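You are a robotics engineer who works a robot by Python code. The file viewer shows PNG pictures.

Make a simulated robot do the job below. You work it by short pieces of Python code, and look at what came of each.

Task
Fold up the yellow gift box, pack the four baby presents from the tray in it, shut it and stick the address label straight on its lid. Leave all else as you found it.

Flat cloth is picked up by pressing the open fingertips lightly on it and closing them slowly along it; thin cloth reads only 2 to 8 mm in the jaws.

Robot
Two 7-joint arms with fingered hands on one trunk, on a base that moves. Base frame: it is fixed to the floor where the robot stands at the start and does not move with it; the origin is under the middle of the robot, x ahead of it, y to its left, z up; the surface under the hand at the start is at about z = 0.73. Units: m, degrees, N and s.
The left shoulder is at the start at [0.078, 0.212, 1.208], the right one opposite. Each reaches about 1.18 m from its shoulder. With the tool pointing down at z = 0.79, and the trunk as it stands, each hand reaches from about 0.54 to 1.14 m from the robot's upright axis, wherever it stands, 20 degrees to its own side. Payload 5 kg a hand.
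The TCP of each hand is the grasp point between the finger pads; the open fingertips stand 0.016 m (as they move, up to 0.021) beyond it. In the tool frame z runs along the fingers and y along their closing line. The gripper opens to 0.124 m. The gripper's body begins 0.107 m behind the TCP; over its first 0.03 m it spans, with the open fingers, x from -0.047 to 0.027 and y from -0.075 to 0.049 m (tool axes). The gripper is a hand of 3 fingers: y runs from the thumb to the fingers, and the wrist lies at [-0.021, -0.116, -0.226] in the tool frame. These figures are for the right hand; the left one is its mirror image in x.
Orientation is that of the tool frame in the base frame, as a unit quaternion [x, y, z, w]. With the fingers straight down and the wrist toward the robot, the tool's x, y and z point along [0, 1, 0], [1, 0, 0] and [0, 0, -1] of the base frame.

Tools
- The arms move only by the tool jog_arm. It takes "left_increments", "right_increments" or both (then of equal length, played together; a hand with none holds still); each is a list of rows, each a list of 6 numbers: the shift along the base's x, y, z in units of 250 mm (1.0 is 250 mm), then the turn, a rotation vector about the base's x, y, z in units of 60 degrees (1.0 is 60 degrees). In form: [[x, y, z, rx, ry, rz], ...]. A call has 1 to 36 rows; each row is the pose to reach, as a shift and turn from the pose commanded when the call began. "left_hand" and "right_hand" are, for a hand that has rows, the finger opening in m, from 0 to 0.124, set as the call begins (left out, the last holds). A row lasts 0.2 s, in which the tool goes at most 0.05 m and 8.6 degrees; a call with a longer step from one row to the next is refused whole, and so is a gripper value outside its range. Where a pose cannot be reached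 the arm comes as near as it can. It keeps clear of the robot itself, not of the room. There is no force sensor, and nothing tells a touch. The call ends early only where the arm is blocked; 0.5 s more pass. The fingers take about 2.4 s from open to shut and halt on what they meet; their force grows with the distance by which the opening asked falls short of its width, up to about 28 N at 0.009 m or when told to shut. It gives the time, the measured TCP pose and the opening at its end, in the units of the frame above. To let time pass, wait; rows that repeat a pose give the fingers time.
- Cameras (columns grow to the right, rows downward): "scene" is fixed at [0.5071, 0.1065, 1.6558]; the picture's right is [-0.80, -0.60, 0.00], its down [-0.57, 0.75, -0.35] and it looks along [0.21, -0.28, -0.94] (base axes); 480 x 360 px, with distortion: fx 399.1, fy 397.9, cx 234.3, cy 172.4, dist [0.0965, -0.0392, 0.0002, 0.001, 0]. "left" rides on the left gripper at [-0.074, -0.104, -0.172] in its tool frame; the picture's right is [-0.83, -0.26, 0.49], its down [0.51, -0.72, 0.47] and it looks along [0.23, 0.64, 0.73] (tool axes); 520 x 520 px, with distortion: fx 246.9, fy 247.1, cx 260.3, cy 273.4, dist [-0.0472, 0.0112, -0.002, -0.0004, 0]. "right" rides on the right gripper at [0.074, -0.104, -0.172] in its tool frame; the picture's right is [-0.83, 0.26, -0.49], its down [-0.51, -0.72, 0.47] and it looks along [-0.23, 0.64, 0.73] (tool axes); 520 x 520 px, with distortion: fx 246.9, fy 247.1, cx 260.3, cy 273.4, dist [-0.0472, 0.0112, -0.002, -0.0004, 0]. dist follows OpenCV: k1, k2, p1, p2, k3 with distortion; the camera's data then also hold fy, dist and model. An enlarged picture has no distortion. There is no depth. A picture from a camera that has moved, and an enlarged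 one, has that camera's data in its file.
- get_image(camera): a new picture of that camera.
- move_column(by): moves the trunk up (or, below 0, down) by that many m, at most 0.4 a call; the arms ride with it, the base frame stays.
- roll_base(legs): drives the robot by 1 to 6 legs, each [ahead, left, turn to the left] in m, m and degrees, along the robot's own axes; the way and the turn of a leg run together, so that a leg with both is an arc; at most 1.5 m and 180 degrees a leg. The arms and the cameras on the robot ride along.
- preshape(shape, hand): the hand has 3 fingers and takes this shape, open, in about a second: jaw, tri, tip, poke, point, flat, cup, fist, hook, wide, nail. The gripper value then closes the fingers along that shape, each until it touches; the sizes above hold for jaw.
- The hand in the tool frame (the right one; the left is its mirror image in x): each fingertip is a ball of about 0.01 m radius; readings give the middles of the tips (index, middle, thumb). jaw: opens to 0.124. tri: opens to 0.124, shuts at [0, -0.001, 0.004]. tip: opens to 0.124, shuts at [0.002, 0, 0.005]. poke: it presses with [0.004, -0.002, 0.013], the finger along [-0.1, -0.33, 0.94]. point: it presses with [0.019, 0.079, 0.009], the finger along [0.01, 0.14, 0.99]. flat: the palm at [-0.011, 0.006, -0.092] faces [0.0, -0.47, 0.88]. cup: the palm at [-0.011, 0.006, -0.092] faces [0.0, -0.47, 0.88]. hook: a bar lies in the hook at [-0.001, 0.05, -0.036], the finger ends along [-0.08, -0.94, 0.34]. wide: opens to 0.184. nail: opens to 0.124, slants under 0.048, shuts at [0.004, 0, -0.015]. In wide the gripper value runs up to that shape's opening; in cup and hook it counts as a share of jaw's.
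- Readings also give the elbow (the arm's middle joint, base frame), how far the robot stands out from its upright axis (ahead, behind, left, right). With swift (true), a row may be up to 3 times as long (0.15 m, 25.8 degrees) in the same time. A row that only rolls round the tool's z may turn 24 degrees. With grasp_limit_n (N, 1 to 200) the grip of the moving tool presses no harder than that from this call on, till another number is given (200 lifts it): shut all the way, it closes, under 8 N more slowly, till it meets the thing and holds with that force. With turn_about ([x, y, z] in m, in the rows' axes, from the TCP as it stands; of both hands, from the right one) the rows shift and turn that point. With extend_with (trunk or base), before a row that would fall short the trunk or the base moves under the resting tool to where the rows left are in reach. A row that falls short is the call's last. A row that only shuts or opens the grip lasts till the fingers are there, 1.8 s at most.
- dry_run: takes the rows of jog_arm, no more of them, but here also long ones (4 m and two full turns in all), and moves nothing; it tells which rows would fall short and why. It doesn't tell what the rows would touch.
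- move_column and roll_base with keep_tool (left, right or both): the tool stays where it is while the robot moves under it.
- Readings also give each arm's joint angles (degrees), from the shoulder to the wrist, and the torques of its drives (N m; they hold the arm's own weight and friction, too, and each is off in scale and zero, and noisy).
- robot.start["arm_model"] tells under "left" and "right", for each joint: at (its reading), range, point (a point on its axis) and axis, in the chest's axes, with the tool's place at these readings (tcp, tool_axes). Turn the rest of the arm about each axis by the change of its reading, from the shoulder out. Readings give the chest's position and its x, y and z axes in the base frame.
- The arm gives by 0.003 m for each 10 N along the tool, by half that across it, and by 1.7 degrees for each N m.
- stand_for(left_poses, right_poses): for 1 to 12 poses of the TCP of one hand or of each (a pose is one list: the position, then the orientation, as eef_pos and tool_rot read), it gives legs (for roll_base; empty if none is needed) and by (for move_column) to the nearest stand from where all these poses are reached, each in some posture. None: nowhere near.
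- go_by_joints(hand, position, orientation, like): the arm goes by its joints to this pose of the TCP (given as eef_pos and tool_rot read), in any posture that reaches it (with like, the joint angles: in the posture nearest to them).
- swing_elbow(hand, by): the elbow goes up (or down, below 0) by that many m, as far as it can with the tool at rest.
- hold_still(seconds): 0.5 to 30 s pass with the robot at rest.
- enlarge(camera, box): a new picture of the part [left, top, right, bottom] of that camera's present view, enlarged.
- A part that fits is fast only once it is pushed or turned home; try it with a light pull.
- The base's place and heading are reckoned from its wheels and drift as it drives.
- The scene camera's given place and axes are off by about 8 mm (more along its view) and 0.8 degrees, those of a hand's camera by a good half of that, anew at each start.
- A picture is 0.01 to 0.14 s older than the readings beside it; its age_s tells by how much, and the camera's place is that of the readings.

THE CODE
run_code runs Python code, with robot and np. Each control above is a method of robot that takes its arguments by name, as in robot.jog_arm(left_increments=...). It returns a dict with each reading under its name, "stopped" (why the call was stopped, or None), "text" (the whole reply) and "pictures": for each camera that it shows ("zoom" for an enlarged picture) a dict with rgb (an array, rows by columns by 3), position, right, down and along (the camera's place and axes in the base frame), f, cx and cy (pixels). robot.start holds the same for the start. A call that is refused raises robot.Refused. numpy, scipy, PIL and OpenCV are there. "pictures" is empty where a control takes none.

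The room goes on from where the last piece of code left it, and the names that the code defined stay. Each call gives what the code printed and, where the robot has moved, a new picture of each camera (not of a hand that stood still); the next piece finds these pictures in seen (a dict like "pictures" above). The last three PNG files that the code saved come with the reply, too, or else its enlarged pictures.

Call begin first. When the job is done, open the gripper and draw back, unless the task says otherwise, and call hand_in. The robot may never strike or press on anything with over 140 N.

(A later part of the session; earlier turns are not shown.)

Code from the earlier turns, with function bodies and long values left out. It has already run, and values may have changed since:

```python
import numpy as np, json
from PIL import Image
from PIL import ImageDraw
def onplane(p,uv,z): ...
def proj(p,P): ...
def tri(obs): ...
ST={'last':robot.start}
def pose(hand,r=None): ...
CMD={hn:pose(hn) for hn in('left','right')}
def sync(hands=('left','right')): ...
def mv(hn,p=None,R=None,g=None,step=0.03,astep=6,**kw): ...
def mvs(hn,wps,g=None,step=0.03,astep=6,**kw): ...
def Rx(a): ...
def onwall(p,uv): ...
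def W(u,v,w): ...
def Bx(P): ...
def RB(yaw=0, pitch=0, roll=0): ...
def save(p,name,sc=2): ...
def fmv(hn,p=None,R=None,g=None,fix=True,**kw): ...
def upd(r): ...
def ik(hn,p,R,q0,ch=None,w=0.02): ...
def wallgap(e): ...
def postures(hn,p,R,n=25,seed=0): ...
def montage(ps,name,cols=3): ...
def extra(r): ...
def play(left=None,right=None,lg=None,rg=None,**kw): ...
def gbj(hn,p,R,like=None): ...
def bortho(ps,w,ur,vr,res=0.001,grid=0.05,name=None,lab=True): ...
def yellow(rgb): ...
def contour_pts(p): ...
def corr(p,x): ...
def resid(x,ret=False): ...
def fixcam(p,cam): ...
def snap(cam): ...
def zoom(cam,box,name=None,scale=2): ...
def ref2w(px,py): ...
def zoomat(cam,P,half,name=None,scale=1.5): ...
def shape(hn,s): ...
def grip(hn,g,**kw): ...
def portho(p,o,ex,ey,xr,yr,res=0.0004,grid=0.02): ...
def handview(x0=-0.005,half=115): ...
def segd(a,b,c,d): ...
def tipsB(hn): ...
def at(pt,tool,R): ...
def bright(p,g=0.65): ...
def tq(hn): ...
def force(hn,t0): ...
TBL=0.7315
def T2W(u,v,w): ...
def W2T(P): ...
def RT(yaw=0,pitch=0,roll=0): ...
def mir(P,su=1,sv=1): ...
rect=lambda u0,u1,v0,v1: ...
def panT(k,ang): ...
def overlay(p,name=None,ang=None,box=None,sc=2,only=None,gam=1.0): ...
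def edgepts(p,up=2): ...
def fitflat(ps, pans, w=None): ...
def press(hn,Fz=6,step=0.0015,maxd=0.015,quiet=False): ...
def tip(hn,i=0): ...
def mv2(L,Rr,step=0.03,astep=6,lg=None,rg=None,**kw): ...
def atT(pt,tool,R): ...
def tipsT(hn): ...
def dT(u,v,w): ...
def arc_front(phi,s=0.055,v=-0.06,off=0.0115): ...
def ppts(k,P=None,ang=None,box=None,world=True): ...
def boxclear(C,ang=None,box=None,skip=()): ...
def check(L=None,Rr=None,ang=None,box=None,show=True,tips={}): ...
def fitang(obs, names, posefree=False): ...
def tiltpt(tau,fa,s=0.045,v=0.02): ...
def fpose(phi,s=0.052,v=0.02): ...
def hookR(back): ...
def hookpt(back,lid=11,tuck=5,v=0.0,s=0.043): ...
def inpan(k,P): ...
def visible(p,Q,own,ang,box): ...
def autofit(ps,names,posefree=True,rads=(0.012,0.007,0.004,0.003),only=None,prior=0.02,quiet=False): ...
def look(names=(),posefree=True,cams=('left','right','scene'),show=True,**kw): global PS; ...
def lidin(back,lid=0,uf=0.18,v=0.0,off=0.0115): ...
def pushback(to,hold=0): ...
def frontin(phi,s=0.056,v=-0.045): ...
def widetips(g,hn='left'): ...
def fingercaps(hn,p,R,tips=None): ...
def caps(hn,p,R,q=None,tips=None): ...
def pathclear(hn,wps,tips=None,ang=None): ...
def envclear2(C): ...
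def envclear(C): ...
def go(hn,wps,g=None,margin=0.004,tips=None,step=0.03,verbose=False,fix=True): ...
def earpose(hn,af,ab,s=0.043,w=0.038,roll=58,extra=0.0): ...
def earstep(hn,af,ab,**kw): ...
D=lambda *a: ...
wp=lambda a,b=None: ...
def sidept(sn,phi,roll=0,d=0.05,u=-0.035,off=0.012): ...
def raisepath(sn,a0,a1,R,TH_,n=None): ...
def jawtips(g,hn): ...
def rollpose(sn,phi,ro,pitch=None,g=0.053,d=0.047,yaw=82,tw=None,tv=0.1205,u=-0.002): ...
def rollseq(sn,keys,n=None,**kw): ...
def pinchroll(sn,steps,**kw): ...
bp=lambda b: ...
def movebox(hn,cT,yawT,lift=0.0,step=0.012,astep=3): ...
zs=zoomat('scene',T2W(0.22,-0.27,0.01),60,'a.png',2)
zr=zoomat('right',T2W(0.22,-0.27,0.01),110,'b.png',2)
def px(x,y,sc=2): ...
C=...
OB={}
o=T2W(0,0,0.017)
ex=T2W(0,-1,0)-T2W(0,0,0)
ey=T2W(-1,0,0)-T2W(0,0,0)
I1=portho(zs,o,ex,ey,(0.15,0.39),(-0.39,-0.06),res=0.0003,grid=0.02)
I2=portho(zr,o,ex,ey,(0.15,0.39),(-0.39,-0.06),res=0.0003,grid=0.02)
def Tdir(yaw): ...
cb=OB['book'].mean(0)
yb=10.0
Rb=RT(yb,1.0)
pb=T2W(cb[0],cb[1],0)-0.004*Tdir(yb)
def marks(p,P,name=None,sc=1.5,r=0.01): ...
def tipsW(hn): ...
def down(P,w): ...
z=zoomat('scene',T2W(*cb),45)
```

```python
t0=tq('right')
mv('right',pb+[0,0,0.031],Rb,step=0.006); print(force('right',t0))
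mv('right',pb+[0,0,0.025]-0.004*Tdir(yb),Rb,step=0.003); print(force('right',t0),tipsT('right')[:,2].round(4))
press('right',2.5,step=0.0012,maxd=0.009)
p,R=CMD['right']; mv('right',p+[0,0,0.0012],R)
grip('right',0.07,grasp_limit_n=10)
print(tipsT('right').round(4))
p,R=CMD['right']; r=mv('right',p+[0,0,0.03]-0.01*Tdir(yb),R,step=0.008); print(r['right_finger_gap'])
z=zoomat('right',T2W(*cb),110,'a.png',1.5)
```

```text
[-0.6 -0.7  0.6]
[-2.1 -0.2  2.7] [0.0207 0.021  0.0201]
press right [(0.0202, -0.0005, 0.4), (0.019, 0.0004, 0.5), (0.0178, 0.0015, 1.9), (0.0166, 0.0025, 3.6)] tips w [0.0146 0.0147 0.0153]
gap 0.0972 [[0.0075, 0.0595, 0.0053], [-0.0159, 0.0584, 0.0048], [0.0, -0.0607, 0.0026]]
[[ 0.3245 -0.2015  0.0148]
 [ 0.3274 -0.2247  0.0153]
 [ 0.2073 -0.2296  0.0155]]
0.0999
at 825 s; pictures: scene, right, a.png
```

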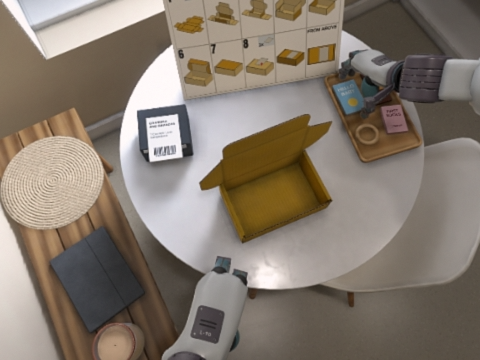

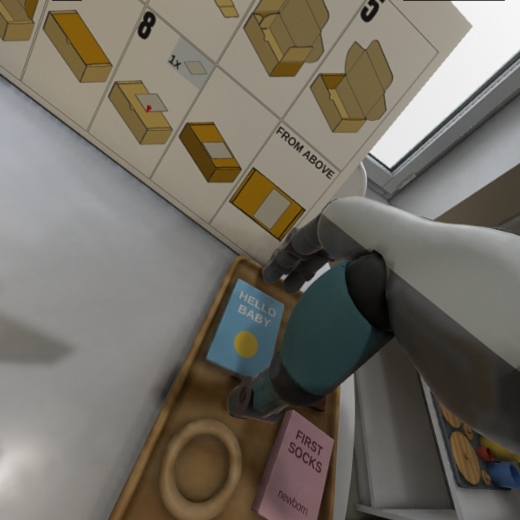

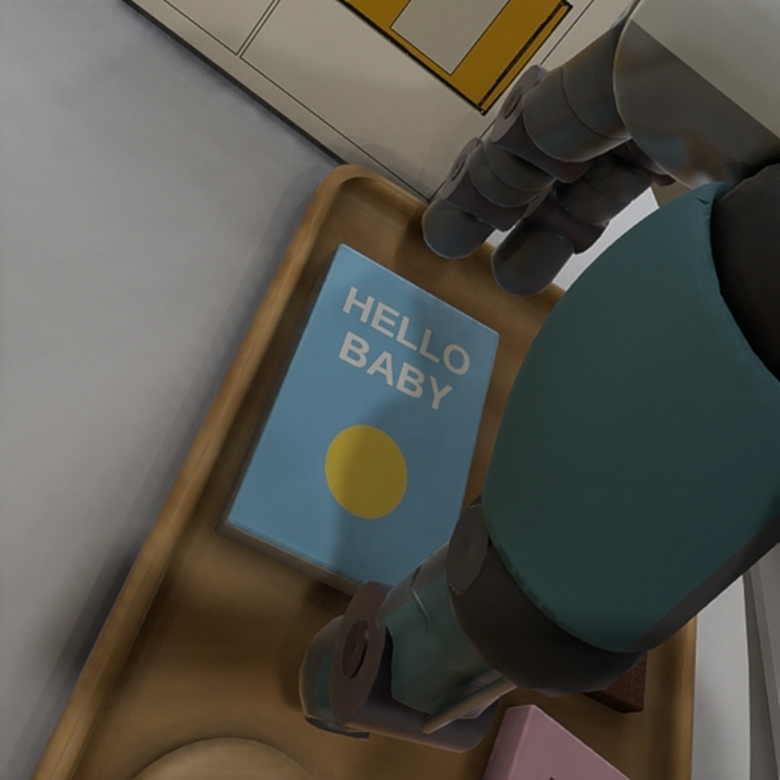

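```python
print(ST['last']['text'][-1500:])
z=zoomat('right',T2W(*cb),110)
Q=np.array([W2T(onplane(z,px(x,y,1.5),TBL+0.0195)) for x,y in [(342,244),(498,335),(226,519)]]); print(Q.round(4))
r=grip('right',0.085); r=grip('right',0.1)
```

```text
time: 824.4
left_eef_pos: [0.5501, 0.0892, 1.0008]
left_tool_rot: [0.973, 0.214, 0.02, 0.086]
left_finger_gap: 0.0145
left_shape: jaw
left_fingertips: [[-0.0096, 0.0174, 0.0046], [0.0159, 0.0167, 0.0044], [-0.0006, -0.0186, 0.0041]]
left_joint angles: [47.8, 56.9, 3.7, 117.7, 77.7, -77.6, -9.8]
left_joint torques: [25.05, 25.85, 14.88, 5.1, 0.33, 1.14, 0.22]
left_elbow: [0.2574, 0.5177, 0.969]
right_eef_pos: [0.6039, -0.503, 0.7784]
right_tool_rot: [0.887, 0.461, 0.003, 0.008]
right_finger_gap: 0.0999
right_shape: jaw
right_fingertips: [[0.0075, 0.0595, 0.0053], [-0.0159, 0.0584, 0.0048], [0.0005, -0.0597, 0.0048]]
right_joint angles: [119.9, 22.3, -118.6, 65.9, 61.9, -44.3, 72.4]
right_joint torques: [47.49, -2.05, 16.92, -5.7, -0.57, 0.36, 0.16]
right_elbow: [0.0966, -0.5067, 1.185]
right joints allow a turn about the tool's z of: [80.0, -30.0]
trunk travel left (down, up): [-0.399, 0.165]
robot x, y, heading: [-0.2034, 0.0672, -28.2]
stands out: [1.072, 0.272, 0.707, 0.461]
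chest position: [-0.1495, 0.0384, 1.2139]
chest axes: [[0.7652, -0.409, -0.4971], [0.4714, 0.8819, 0.0], [0.4384, -0.2344, 0.8677]]
[[ 0.3031 -0.1839  0.0195]
 [ 0.3127 -0.2403  0.0195]
 [ 0.2169 -0.1988  0.0195]]
gap 0.0868 [[0.0081, 0.0528, 0.0045], [-0.0152, 0.0518, 0.0048], [0.0, -0.0535, 0.0033]]
gap 0.1008 [[0.0085, 0.0587, 0.005], [-0.0162, 0.0593, 0.0055], [-0.0001, -0.0614, 0.0039]]
at 829 s; pictures: scene, 1058_zoom.png
```

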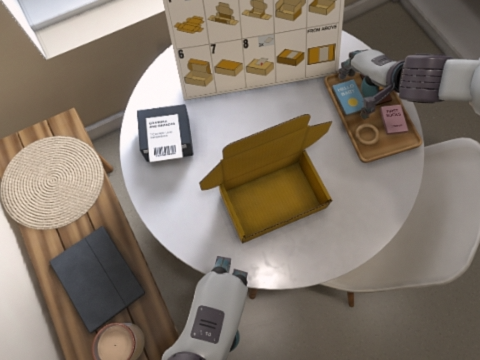

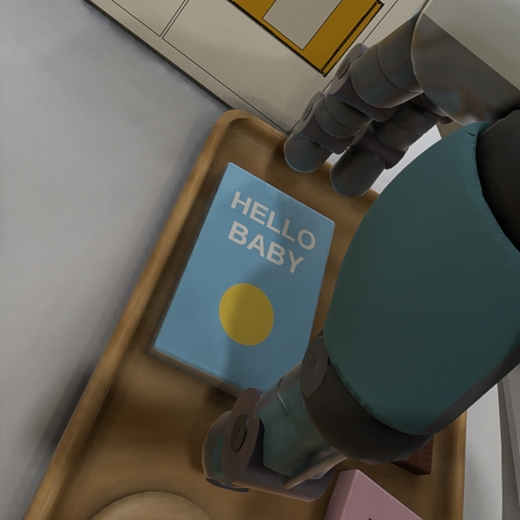

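```python
cb=np.array([0.2648,-0.2196,0.0195]); yb=9.8
pb=T2W(cb[0],cb[1],0)
grip('right',0.104)
fmv('right',pb+[0,0,0.04],Rb); t0=tq('right')
mv('right',pb+[0,0,0.0215],Rb,step=0.005); print(force('right',t0),tipsT('right').round(4))
r=grip('right',0.0,grasp_limit_n=10)
print(tipsT('right').round(4))
if 0.075<r['right_finger_gap']<0.091:
    p,R=CMD['right']; r=mv('right',p+[0,0,0.035]-0.005*Tdir(yb),R,step=0.008); print(r['right_finger_gap'])
z=zoomat('right',T2W(*cb),110,'a.png',1.5)
```

```text
gap 0.1054 [[0.0089, 0.0623, 0.0048], [-0.016, 0.0616, 0.0049], [-0.0001, -0.0631, 0.0038]]
[ 0.2 -0.1  0. ] [[ 0.3253 -0.1985  0.0181]
 [ 0.3292 -0.2231  0.0182]
 [ 0.2037 -0.23    0.0164]]
gap 0.0896 [[0.0078, 0.0524, 0.0047], [-0.0151, 0.0532, 0.0045], [-0.0006, -0.0557, 0.0042]]
[[ 0.3156 -0.2015  0.018 ]
 [ 0.3205 -0.2239  0.0184]
 [ 0.2108 -0.2294  0.0162]]
0.0558
at 835 s; pictures: scene, right, a.png
```

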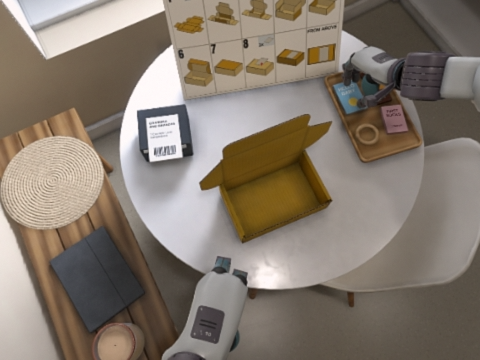

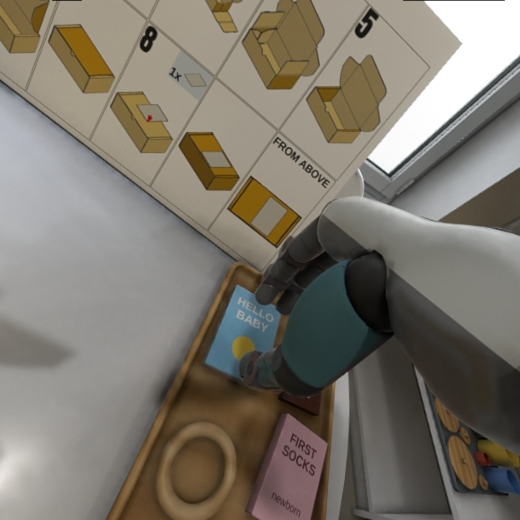

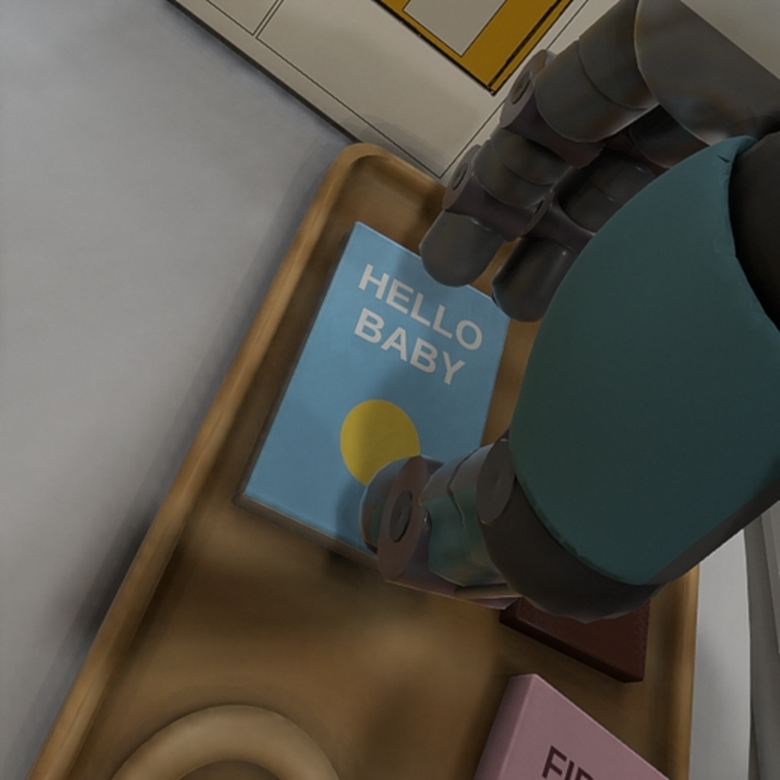

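```python
def closeon(hn,F=10,n=6):
    r=grip(hn,0.0,grasp_limit_n=F); g=r[hn+'_finger_gap']; gs=[g]
    for k in range(n):
        r=play(**{hn:[CMD[hn]]*2}); g2=r[hn+'_finger_gap']; gs.append(g2)
        if abs(g2-g)<0.0012: break
        g=g2
    print('gaps',gs,'tips',r[hn+'_fingertips']); return r
Q=np.array([W2T(onplane(z,px(x,y,1.5),TBL+0.0195)) for x,y in [(356,222),(243,492)]]); print(Q.round(4))
yb=float(np.degrees(np.arctan2(*(Q[0]-Q[1])[[1,0]]))); cb=Q.mean(0)+0.029*np.array([np.sin(np.radians(yb)),-np.cos(np.radians(yb)),0]); print(cb,yb)
Rb=RT(yb,0.3); pb=T2W(cb[0],cb[1],0)
grip('right',0.10,grasp_limit_n=200)
fmv('right',pb+[0,0,0.04],Rb); t0=tq('right')
mv('right',pb+[0,0,0.021],Rb,step=0.005); print(force('right',t0),tipsT('right').round(4))
r=closeon('right',10)
print(tipsT('right').round(4))
if 0.075<r['right_finger_gap']<0.091:
    p,R=CMD['right']; r=mv('right',p+[0,0,0.035]-0.005*Tdir(yb),R,step=0.008); print(r['right_finger_gap'])
z=zoomat('right',T2W(*cb),110,'a.png',1.5)
```

```text
[[ 0.302  -0.1846  0.0195]
 [ 0.216  -0.2002  0.0195]]
[ 0.2642 -0.221   0.0195] 10.296386084752937
gap 0.103 [[0.0072, 0.06, 0.005], [-0.0152, 0.0586, 0.0049], [0.0003, -0.0607, 0.0038]]
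[0.6 0.3 0.3] [[ 0.3235 -0.2014  0.0182]
 [ 0.3261 -0.2237  0.0183]
 [ 0.206  -0.2295  0.0188]]
gap 0.0927 [[0.0076, 0.0491, 0.0047], [-0.0147, 0.0508, 0.0048], [0.0003, -0.0607, 0.0038]]
gaps [0.0927, 0.09, 0.0895] tips [[0.0093, 0.0447, 0.0058], [-0.0146, 0.0464, 0.0031], [-0.0002, -0.0602, 0.0041]]
[[ 0.3082 -0.2024  0.0172]
 [ 0.3141 -0.2257  0.0199]
 [ 0.2067 -0.2303  0.0184]]
0.0546
at 845 s; pictures: scene, a.png
```

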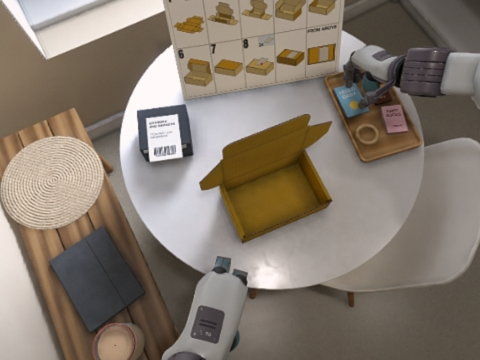

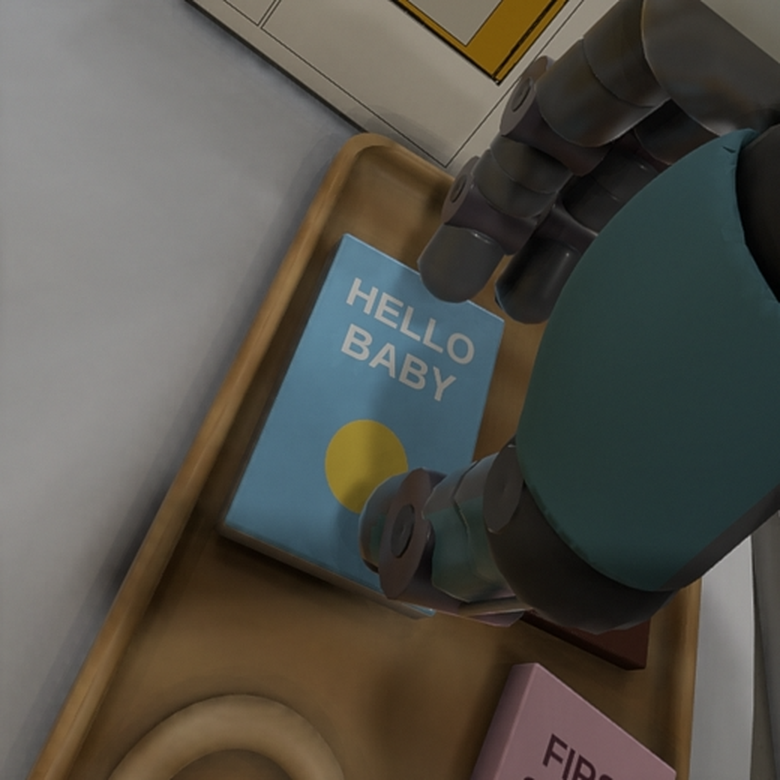

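```python
Q=np.array([W2T(onplane(z,px(x,y,1.5),TBL+0.018)) for x,y in [(345,233),(221,522),(504,321)]]); print(Q.round(4))
yb=float(np.degrees(np.arctan2(*(Q[0]-Q[1])[[1,0]]))); cb=Q[:2].mean(0)+0.029*np.array([np.sin(np.radians(yb)),-np.cos(np.radians(yb)),0]); print(cb,yb)
Rb=RT(yb,0.5); pb=T2W(cb[0],cb[1],0)
grip('right',0.10,grasp_limit_n=200)
fmv('right',pb+[0,0,0.04],Rb); t0=tq('right')
mv('right',pb+[0,0,0.0195],Rb,step=0.005); print(force('right',t0),tipsT('right').round(4))
z0=zoomat('right',tipsW('right')[0],45)
r=grip('right',0.078)
r=play(right=[CMD['right']]*3); print(r['right_finger_gap'],r['right_fingertips'])
print(force('right',t0),tipsT('right').round(4))
z1=zoomat('right',tipsW('right')[0],45); z2=zoomat('scene',tipsW('right')[2],25); z3=zoomat('scene',tipsW('right')[0],25)
montage([z0,z1,z2,z3],'a.png',2)
```

```text
[[ 0.2964 -0.1854  0.018 ]
 [ 0.2083 -0.2012  0.018 ]
 [ 0.3071 -0.2434  0.018 ]]
[ 0.2575 -0.2218  0.018 ] 10.205813647454198
gap 0.1002 [[0.0083, 0.059, 0.0046], [-0.0146, 0.0582, 0.0053], [0.0004, -0.0602, 0.005]]
[1.4 0.4 0.7] [[ 0.3123 -0.2048  0.0158]
 [ 0.3156 -0.2274  0.015 ]
 [ 0.1964 -0.2336  0.0134]]
gap 0.0863 [[0.0078, 0.0519, 0.0048], [-0.0148, 0.0521, 0.0054], [0.0004, -0.0566, 0.0033]]
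0.084 [[0.0081, 0.0496, 0.0055], [-0.0154, 0.0511, 0.006], [0.0, -0.0547, 0.0044]]
[-0.6 -0.1  1.7] [[ 0.3025 -0.2066  0.0147]
 [ 0.3081 -0.2295  0.0143]
 [ 0.2013 -0.233   0.0149]]
at 853 s; pictures: scene, right, a.png
```

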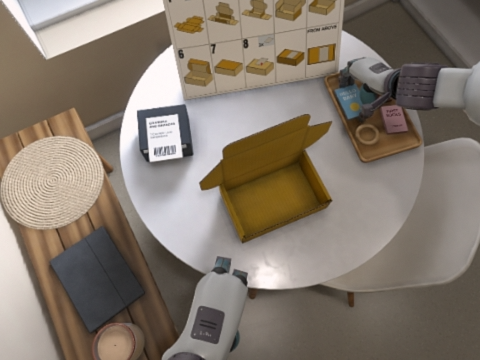

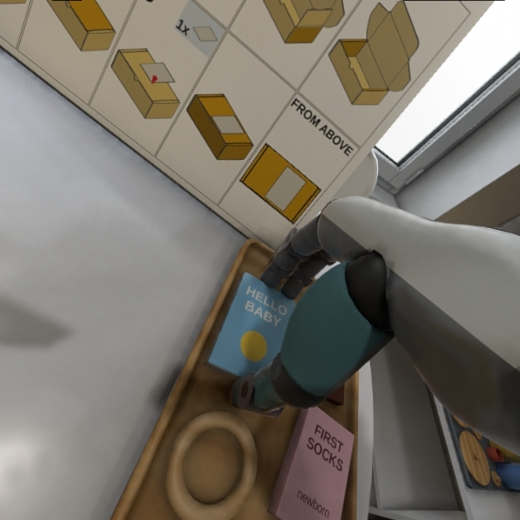

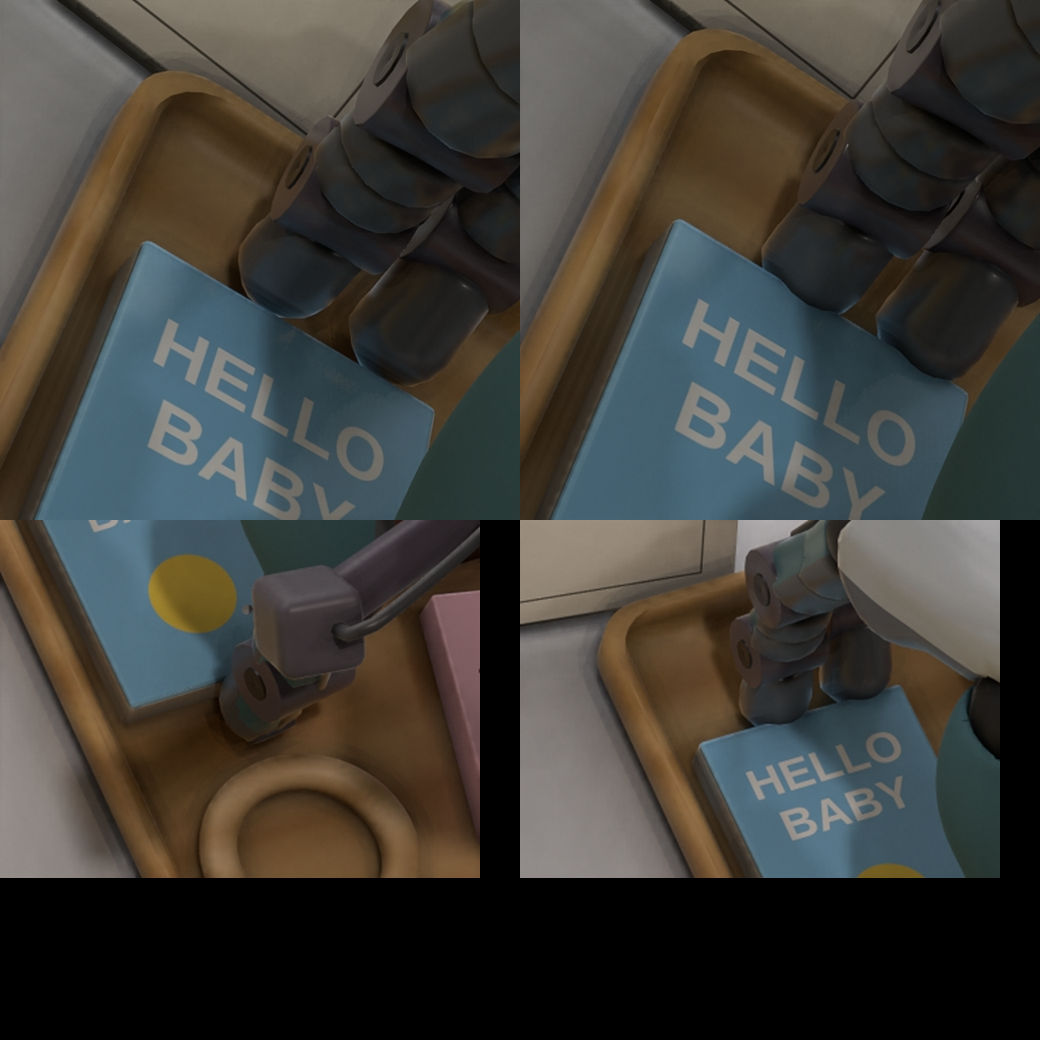

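```python
p,R=CMD['right']
for h in (0.006,0.015,0.035):
    r=mv('right',p+[0,0,h],R,step=0.004); print(h,r['right_finger_gap'],r['right_fingertips'])
    if r['right_finger_gap']<0.080: break
z1=zoomat('right',pose('right')[0],110,'a.png',1.5)
```

```text
0.006 0.084 [[0.01, 0.0494, 0.0051], [-0.0154, 0.0511, 0.006], [0.0, -0.0547, 0.0044]]
0.015 0.084 [[0.01, 0.0494, 0.0051], [-0.0154, 0.0511, 0.006], [0.0, -0.0547, 0.0044]]
0.035 0.084 [[0.01, 0.0494, 0.0051], [-0.0154, 0.0511, 0.006], [0.0, -0.0547, 0.0044]]
at 856 s; pictures: scene, right, a.png
```

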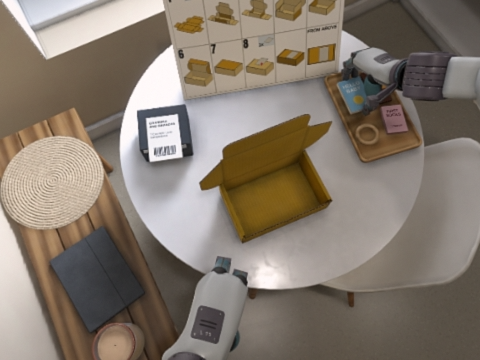

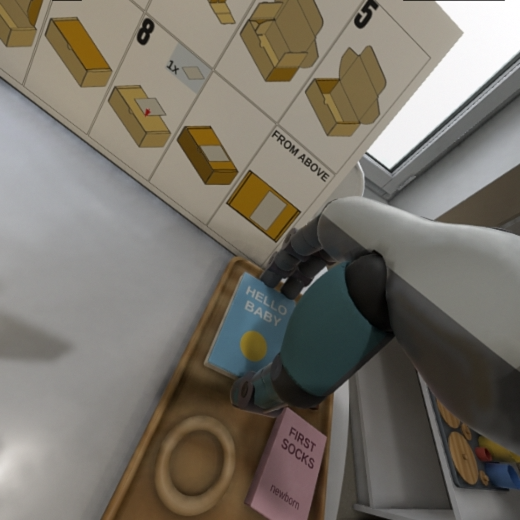

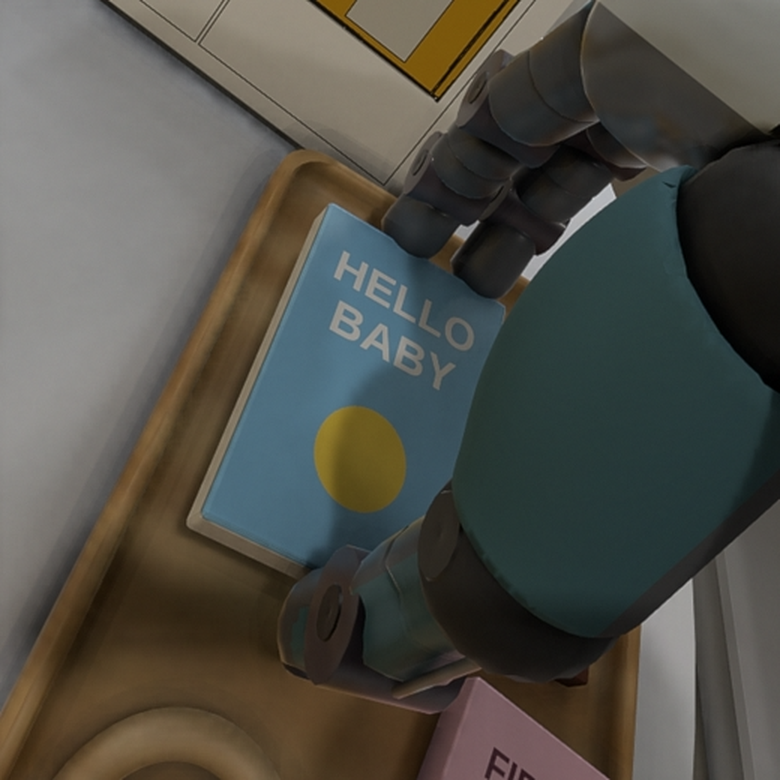

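```python
def tobox(u=0.0,v=-0.004,w=0.10,pitch=0.5):
    p,R=CMD['right']; q=W2T(p)
    y0=np.degrees(np.arctan2(*(R.apply([0,1,0])[[1,0]])))+45
    go('right',[(T2W(q[0]-0.02,q[1]-0.02,0.11),R),(T2W(0.12,-0.28,0.12),RT(max(y0,35),pitch)),(W(-0.05,-0.22,0.125),RB(65,pitch)),(W(-0.025,-0.06,0.115),RB(86,pitch)),(W(u,v,w),RB(90,pitch))],verbose=True,step=0.025)
tobox()
look(['front','back','lid','wingL','wingR'],prior=0.1)
check(Rr=(W(0,-0.004,0.018),RB(90,0.5)))
print(ST['last']['right_finger_gap'])
```

```text
right box (0.023, 'thumb', 'inR', 35) env (0.047, 'middle', 'board') hands (np.float64(0.182), 'palm', 'middle0') ikerr 0.0002 n 39
{'front': 89.9, 'back': 88.4, 'lid': 2.0, 'wingL': 20.9, 'wingR': -2.5} T [0.0258 0.0256] 14.43 n 550 med mm 0.8
  left env 0.079 fore/wall box [(0.216, 'middle0', 'tuck'), (0.233, 'index0', 'tuck')]
  right q=[108, 8, -101, 56, 118, -47, -54] elbz=1.10 env 0.097 palm/table box [(-0.004, 'wrist', 'tuck'), (0.013, 'w2', 'tuck')] | hands 0.222 ('index', 'palm')
0.0828
at 863 s; pictures: scene, right, a.png
```

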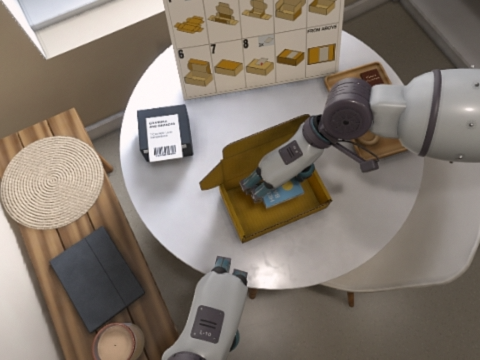

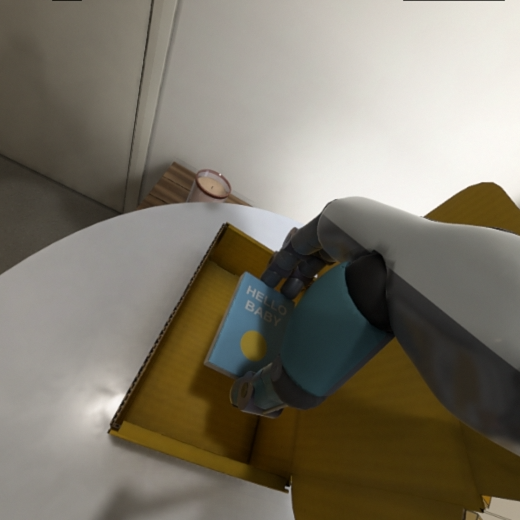

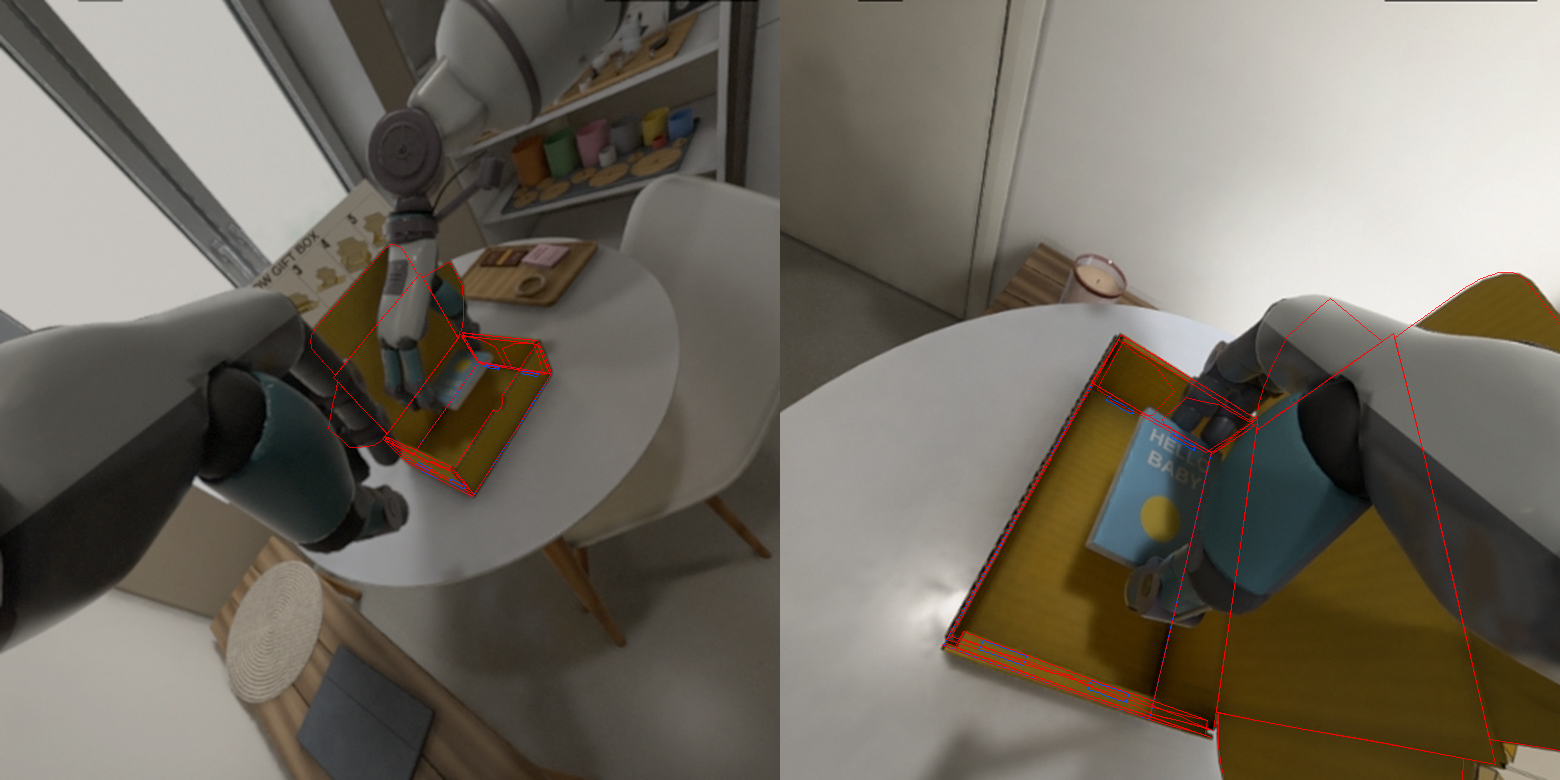

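```python
def setdown(w,g,u=0.0,v=-0.004,yaw=84,pitch=0.5,feel=True):
    R=RB(yaw,pitch)
    go('right',[(W(u,v,0.09),R),(W(u,v,w+0.005),R)],margin=0.0,verbose=True,step=0.015)
    if feel: press('right',1.5,step=0.0015,maxd=0.0075)
    else: mv('right',W(u,v,w),R)
    p,R=CMD['right']
    grip('right',g,grasp_limit_n=200)
    mvs('right',[(p+[0,0,0.02],R),(W(u,v,0.11),R)],step=0.015)
setdown(0.0175,0.098)
look(['front','back','lid'],prior=0.1)
```

```text
right box (0.003, 'middle', 'base', 6) env (0.005, 'middle', 'table') hands (np.float64(0.186), 'palm', 'middle0') ikerr 0.0002 n 7
press right [(0.0195, 0.0021, -0.7), (0.018, 0.0022, -1.3), (0.0165, 0.0021, -2.0), (0.015, 0.0016, 0.5)] tips w [0.0118 0.0111 0.0123]
gap 0.0976 [[0.0094, 0.0577, 0.0044], [-0.0153, 0.0604, 0.0045], [-0.0003, -0.06, 0.0034]]
{'front': 89.2, 'back': 88.4, 'lid': 2.0} T [0.0255 0.0252] 14.52 n 581 med mm 0.97
at 871 s; pictures: scene, right, a.png
```

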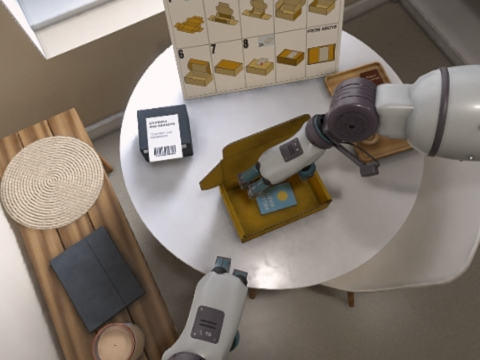

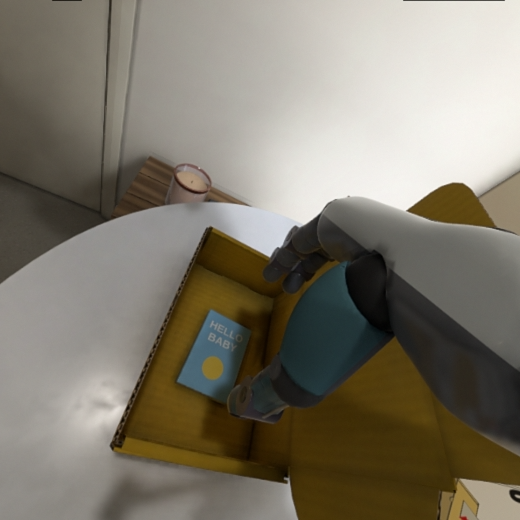

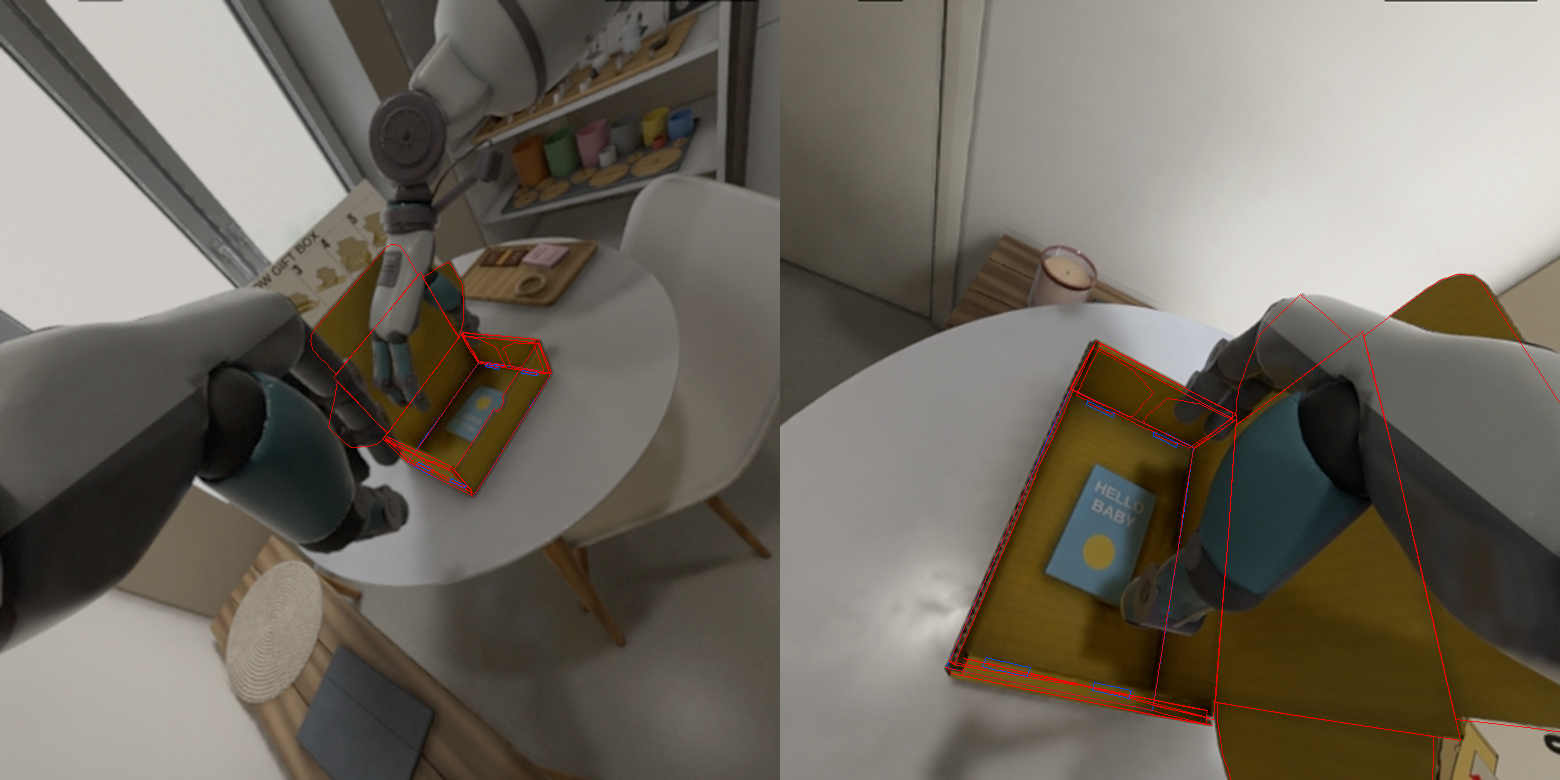

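```python
def totray(c,yaw,w,g,pitch=0.5):
    go('right',[(W(-0.03,-0.06,0.125),RB(84,pitch)),(W(-0.05,-0.22,0.135),RB(65,pitch)),(T2W(0.12,-0.28,0.13),RT(max(yaw,35),pitch)),(T2W(c[0]-0.02,c[1]-0.01,0.10),RT(yaw,pitch)),(T2W(c[0],c[1],w),RT(yaw,pitch))],g=g,verbose=True)
cc=OB['choc'].mean(0); yc=10
totray(cc[:2]+np.array([0,0.003]),yc,0.04,0.05)
zs=zoomat('scene',T2W(0.22,-0.27,0.01),60)
print(tipsT('right').round(4))
p,R=CMD['right']; mv('right',p-[0,0,0.008],R)
t0=press('right',3,step=0.0012,maxd=0.012)
p,R=CMD['right']; mv('right',p+0.02*Tdir(100),R,step=0.005); print(force('right',t0))
z1=zoomat('right',pose('right')[0],110); z2=zoomat('scene',T2W(0.22,-0.27,0.01),60); montage([z1,zs,z2],'a.png',3)
```

```text
right box (0.032, 'thumb', 'stripR', 1) env (0.024, 'middle', 'table') hands (np.float64(0.184), 'palm', 'middle0') ikerr 0.0002 n 41
[[ 0.3219 -0.2778  0.0337]
 [ 0.3247 -0.3012  0.0341]
 [ 0.2525 -0.2975  0.0343]]
press right [(0.0308, -0.0008, -1.6), (0.0296, 0.0001, 1.8), (0.0284, 0.0012, 3.0)] tips w [0.0248 0.0252 0.0254]
[ 1.3 -0.7  1.8]
at 881 s; pictures: scene, right, a.png
```

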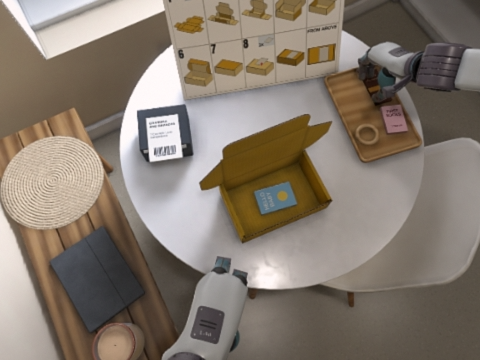

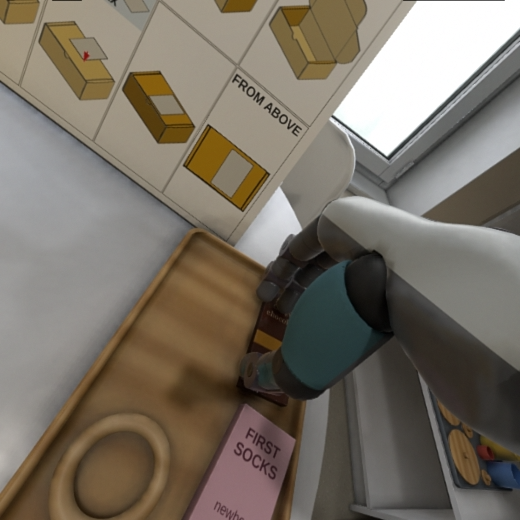

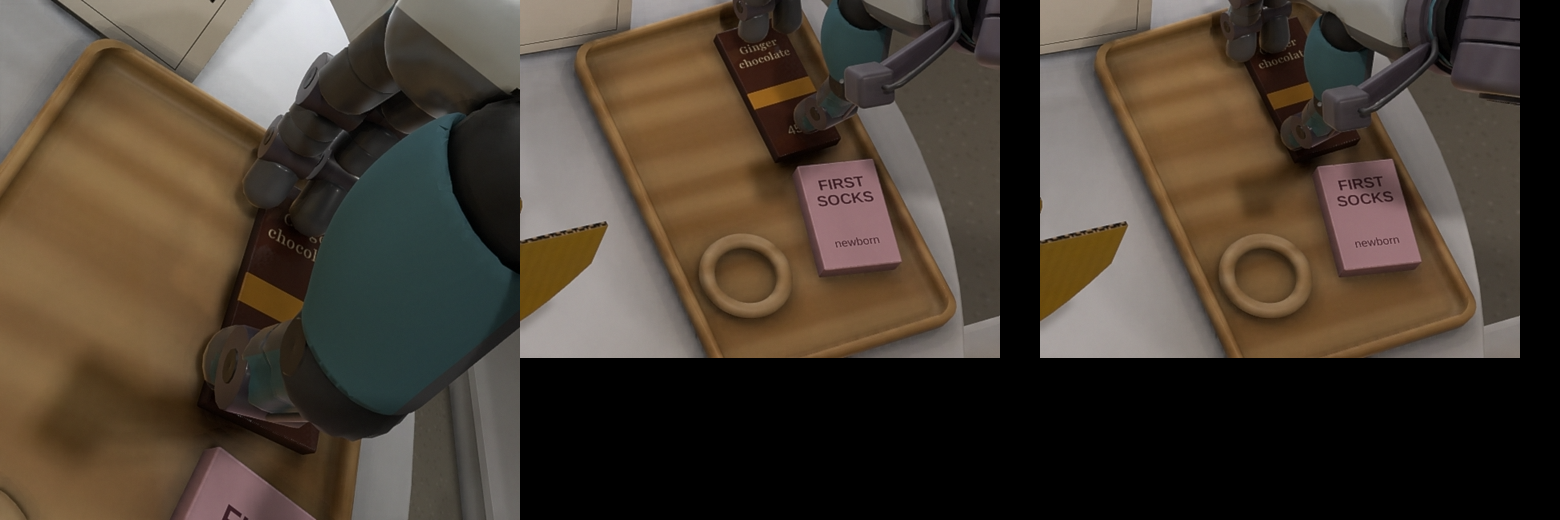

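```python
p,R=CMD['right']; mv('right',p+[0,0,0.04]-0.012*Tdir(10),R)
shape('right','tip'); sync(['right']); grip('right',0.04)
ft=np.array(ST['last']['right_fingertips']); mid=(ft[0]+ft[2])/2; print(mid)
pit=float(np.degrees(np.arctan2(ft[0,2]-ft[2,2],ft[0,1]-ft[2,1]))); yw=float(np.degrees(np.arctan2(ft[0,0]-ft[2,0],ft[0,1]-ft[2,1])))
Rc=RT(10-yw,pit)
edge=T2W(*((OB['choc'][1,:2]+OB['choc'][2,:2])/2),0)
P0=edge-0.0035*Tdir(100)
fmv('right',P0+[0,0,0.032]-Rc.apply(mid),Rc)
print(tipsT('right').round(4))
z=zoomat('scene',edge,30); a1=marks(z,list(down(tipsW('right')[[0,2]],0.0155))+list(tipsW('right')[[0,2]]),None,1.5)
z=zoomat('right',edge,110); a2=marks(z,list(down(tipsW('right')[[0,2]],0.0155))+list(tipsW('right')[[0,2]]),None,1.5); montage([a1,a2],'a.png',2)
```

```text
tip [[0.0016, 0.0671, 0.0053], [-0.0124, -0.0042, -0.0532], [-0.0008, -0.071, 0.0031]] 0.1181 None
gap 0.0396 [[0.0014, 0.0286, 0.0055], [-0.0125, -0.004, -0.0567], [-0.0003, -0.03, 0.0031]]
[ 0.0006 -0.0007  0.0043]
[[ 0.3202 -0.3139  0.0303]
 [ 0.2877 -0.333   0.0912]
 [ 0.261  -0.3236  0.029 ]]
at 886 s; pictures: scene, right, a.png
```

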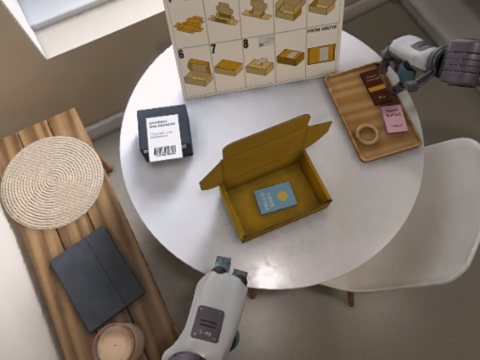

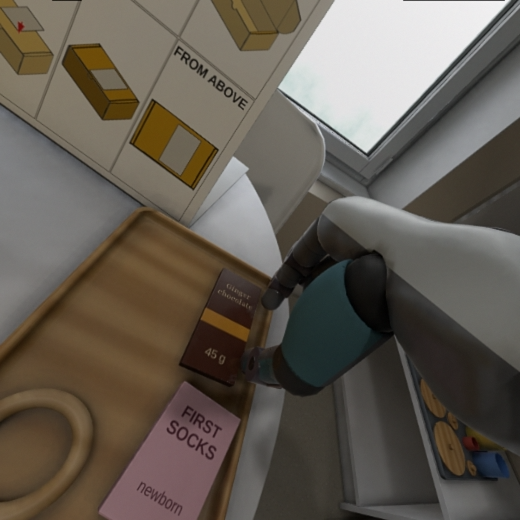

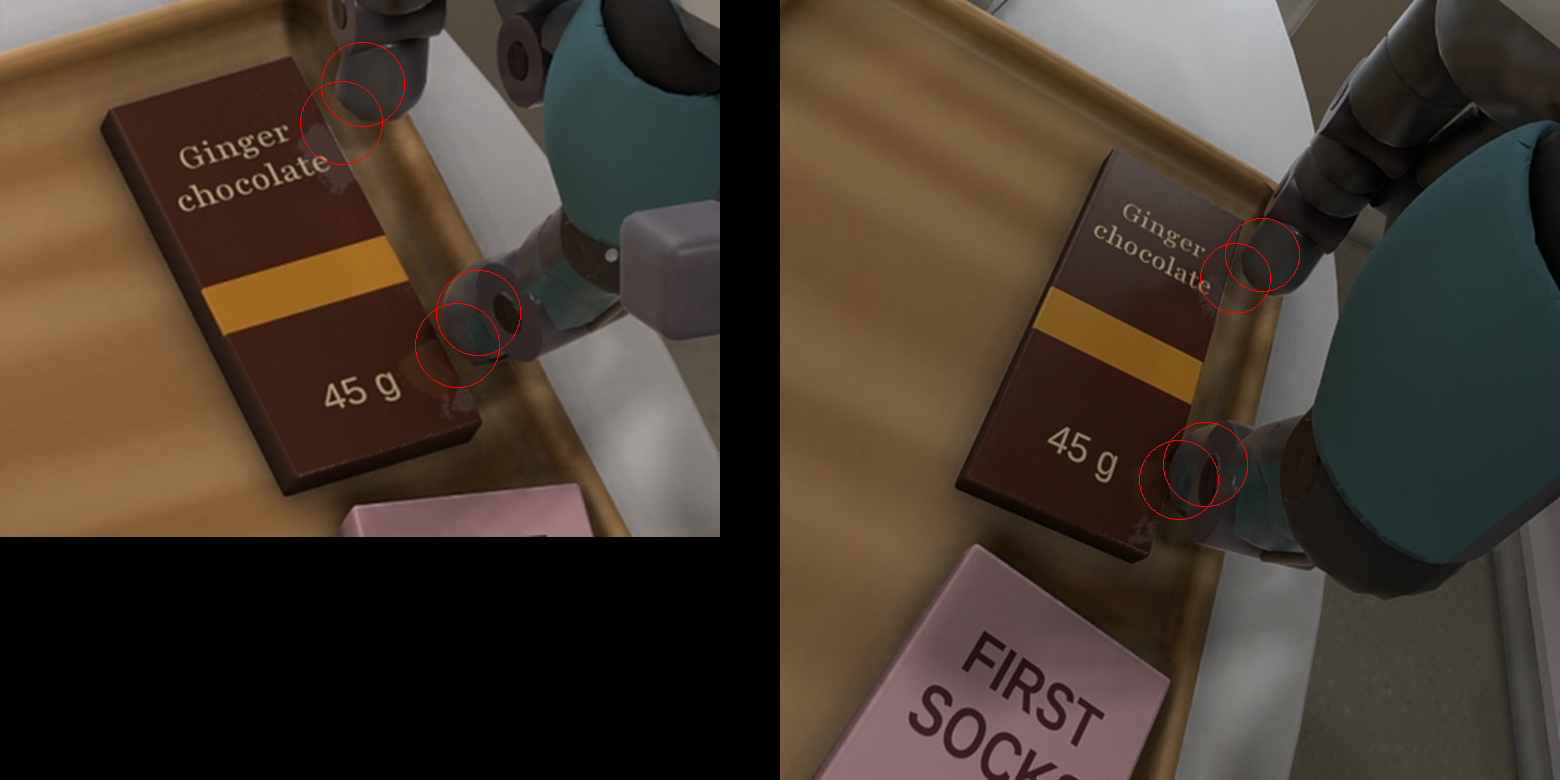

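```python
t0=press('right',2.5,step=0.0012,maxd=0.012)
p,R=CMD['right']
for dx,dz in [(0.003,0.0015),(0.006,0.003),(0.010,0.005),(0.016,0.006)]:
    mv('right',p+dx*Tdir(100)-[0,0,dz],R); F=force('right',t0); print(dx,F,tipsT('right')[[0,2],2].round(4))
    if F[2]>8: break
z1=zoomat('right',pose('right')[0],110); z2=zoomat('scene',T2W(0.22,-0.27,0.01),60); montage([z1,z2],'a.png',2)
```

```text
press right [(0.0351, -0.0021, -0.1), (0.0339, -0.0016, -0.2), (0.0327, -0.0012, 0.2), (0.0315, -0.0002, 5.0)] tips w [0.0269 0.0878 0.027 ]
0.003 [-0.6 -1.2  6.6] [0.0266 0.0269]
0.006 [-0.4 -2.1  8.2] [0.028 0.027]
at 889 s; pictures: scene, right, a.png
```

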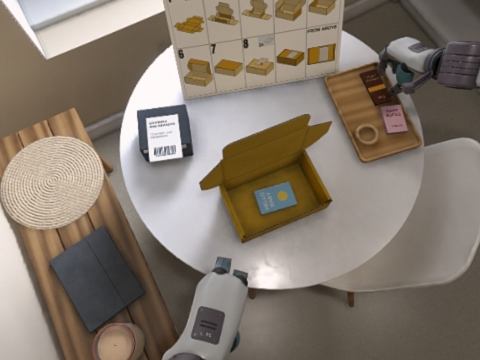

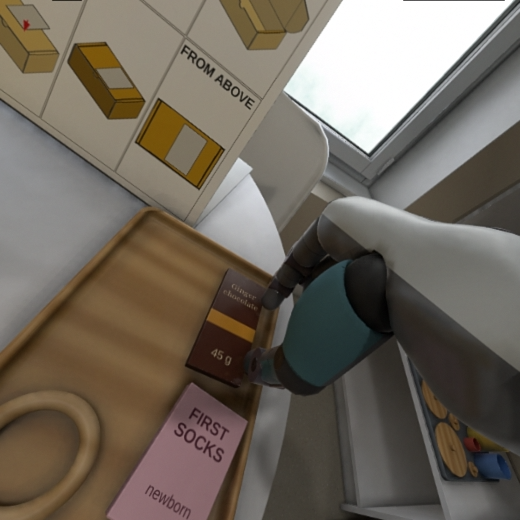

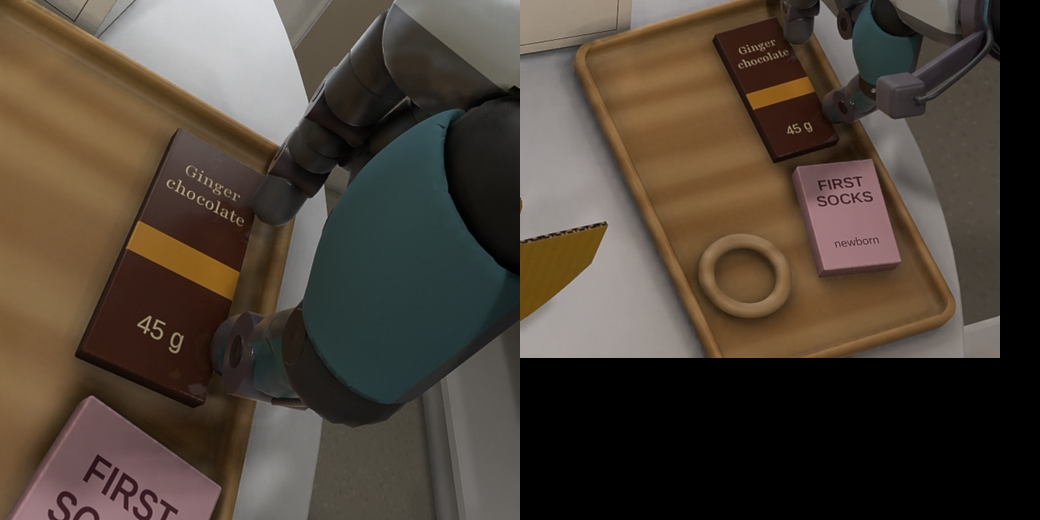

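```python
def lat(P): return ((np.array(P)-edge)@Tdir(100)).round(4)
print('now',lat(tipsW('right')[[0,2]]))
p,R=CMD['right']; mv('right',p+[0,0,0.012]-0.003*Tdir(100),R,step=0.004)
fmv('right',edge+0.0*Tdir(100)+[0,0,0.032]-Rc.apply(mid),Rc); print('free',lat(tipsW('right')[[0,2]]),tipsT('right')[[0,2],2].round(4))
t0=press('right',1.8,step=0.001,maxd=0.012); print(lat(tipsW('right')[[0,2]]))
p,R=CMD['right']
for dx,dz in [(0.003,0.0003),(0.006,0.001),(0.010,0.002)]:
    mv('right',p+dx*Tdir(100)-[0,0,dz],R); F=force('right',t0); print(dx,F,tipsT('right')[[0,2],2].round(4),lat(tipsW('right')[[0,2]]))
    if F[2]>6: break
z1=zoomat('right',pose('right')[0],110); z2=zoomat('scene',T2W(0.22,-0.27,0.01),60); montage([z1,z2],'a.png',2)
```

```text
now [ 0.0011 -0.0008]
free [-0.0003 -0.0001] [0.032 0.031]
press right [(0.0343, -0.0003, 0.9), (0.0333, -0.0007, 0.5), (0.0323, -0.0002, 0.7), (0.0313, -0.0012, 2.6)] tips w [0.0259 0.0866 0.0256]
[0.0011 0.001 ]
0.003 [-0.5 -0.4  0.4] [0.0258 0.0252] [0.0034 0.003 ]
0.006 [-0.  -0.5  1.9] [0.027  0.0256] [0.0071 0.0063]
0.01 [-0.8 -0.8  4.9] [0.0277 0.0258] [0.011 0.011]
at 896 s; pictures: scene, right, a.png
```

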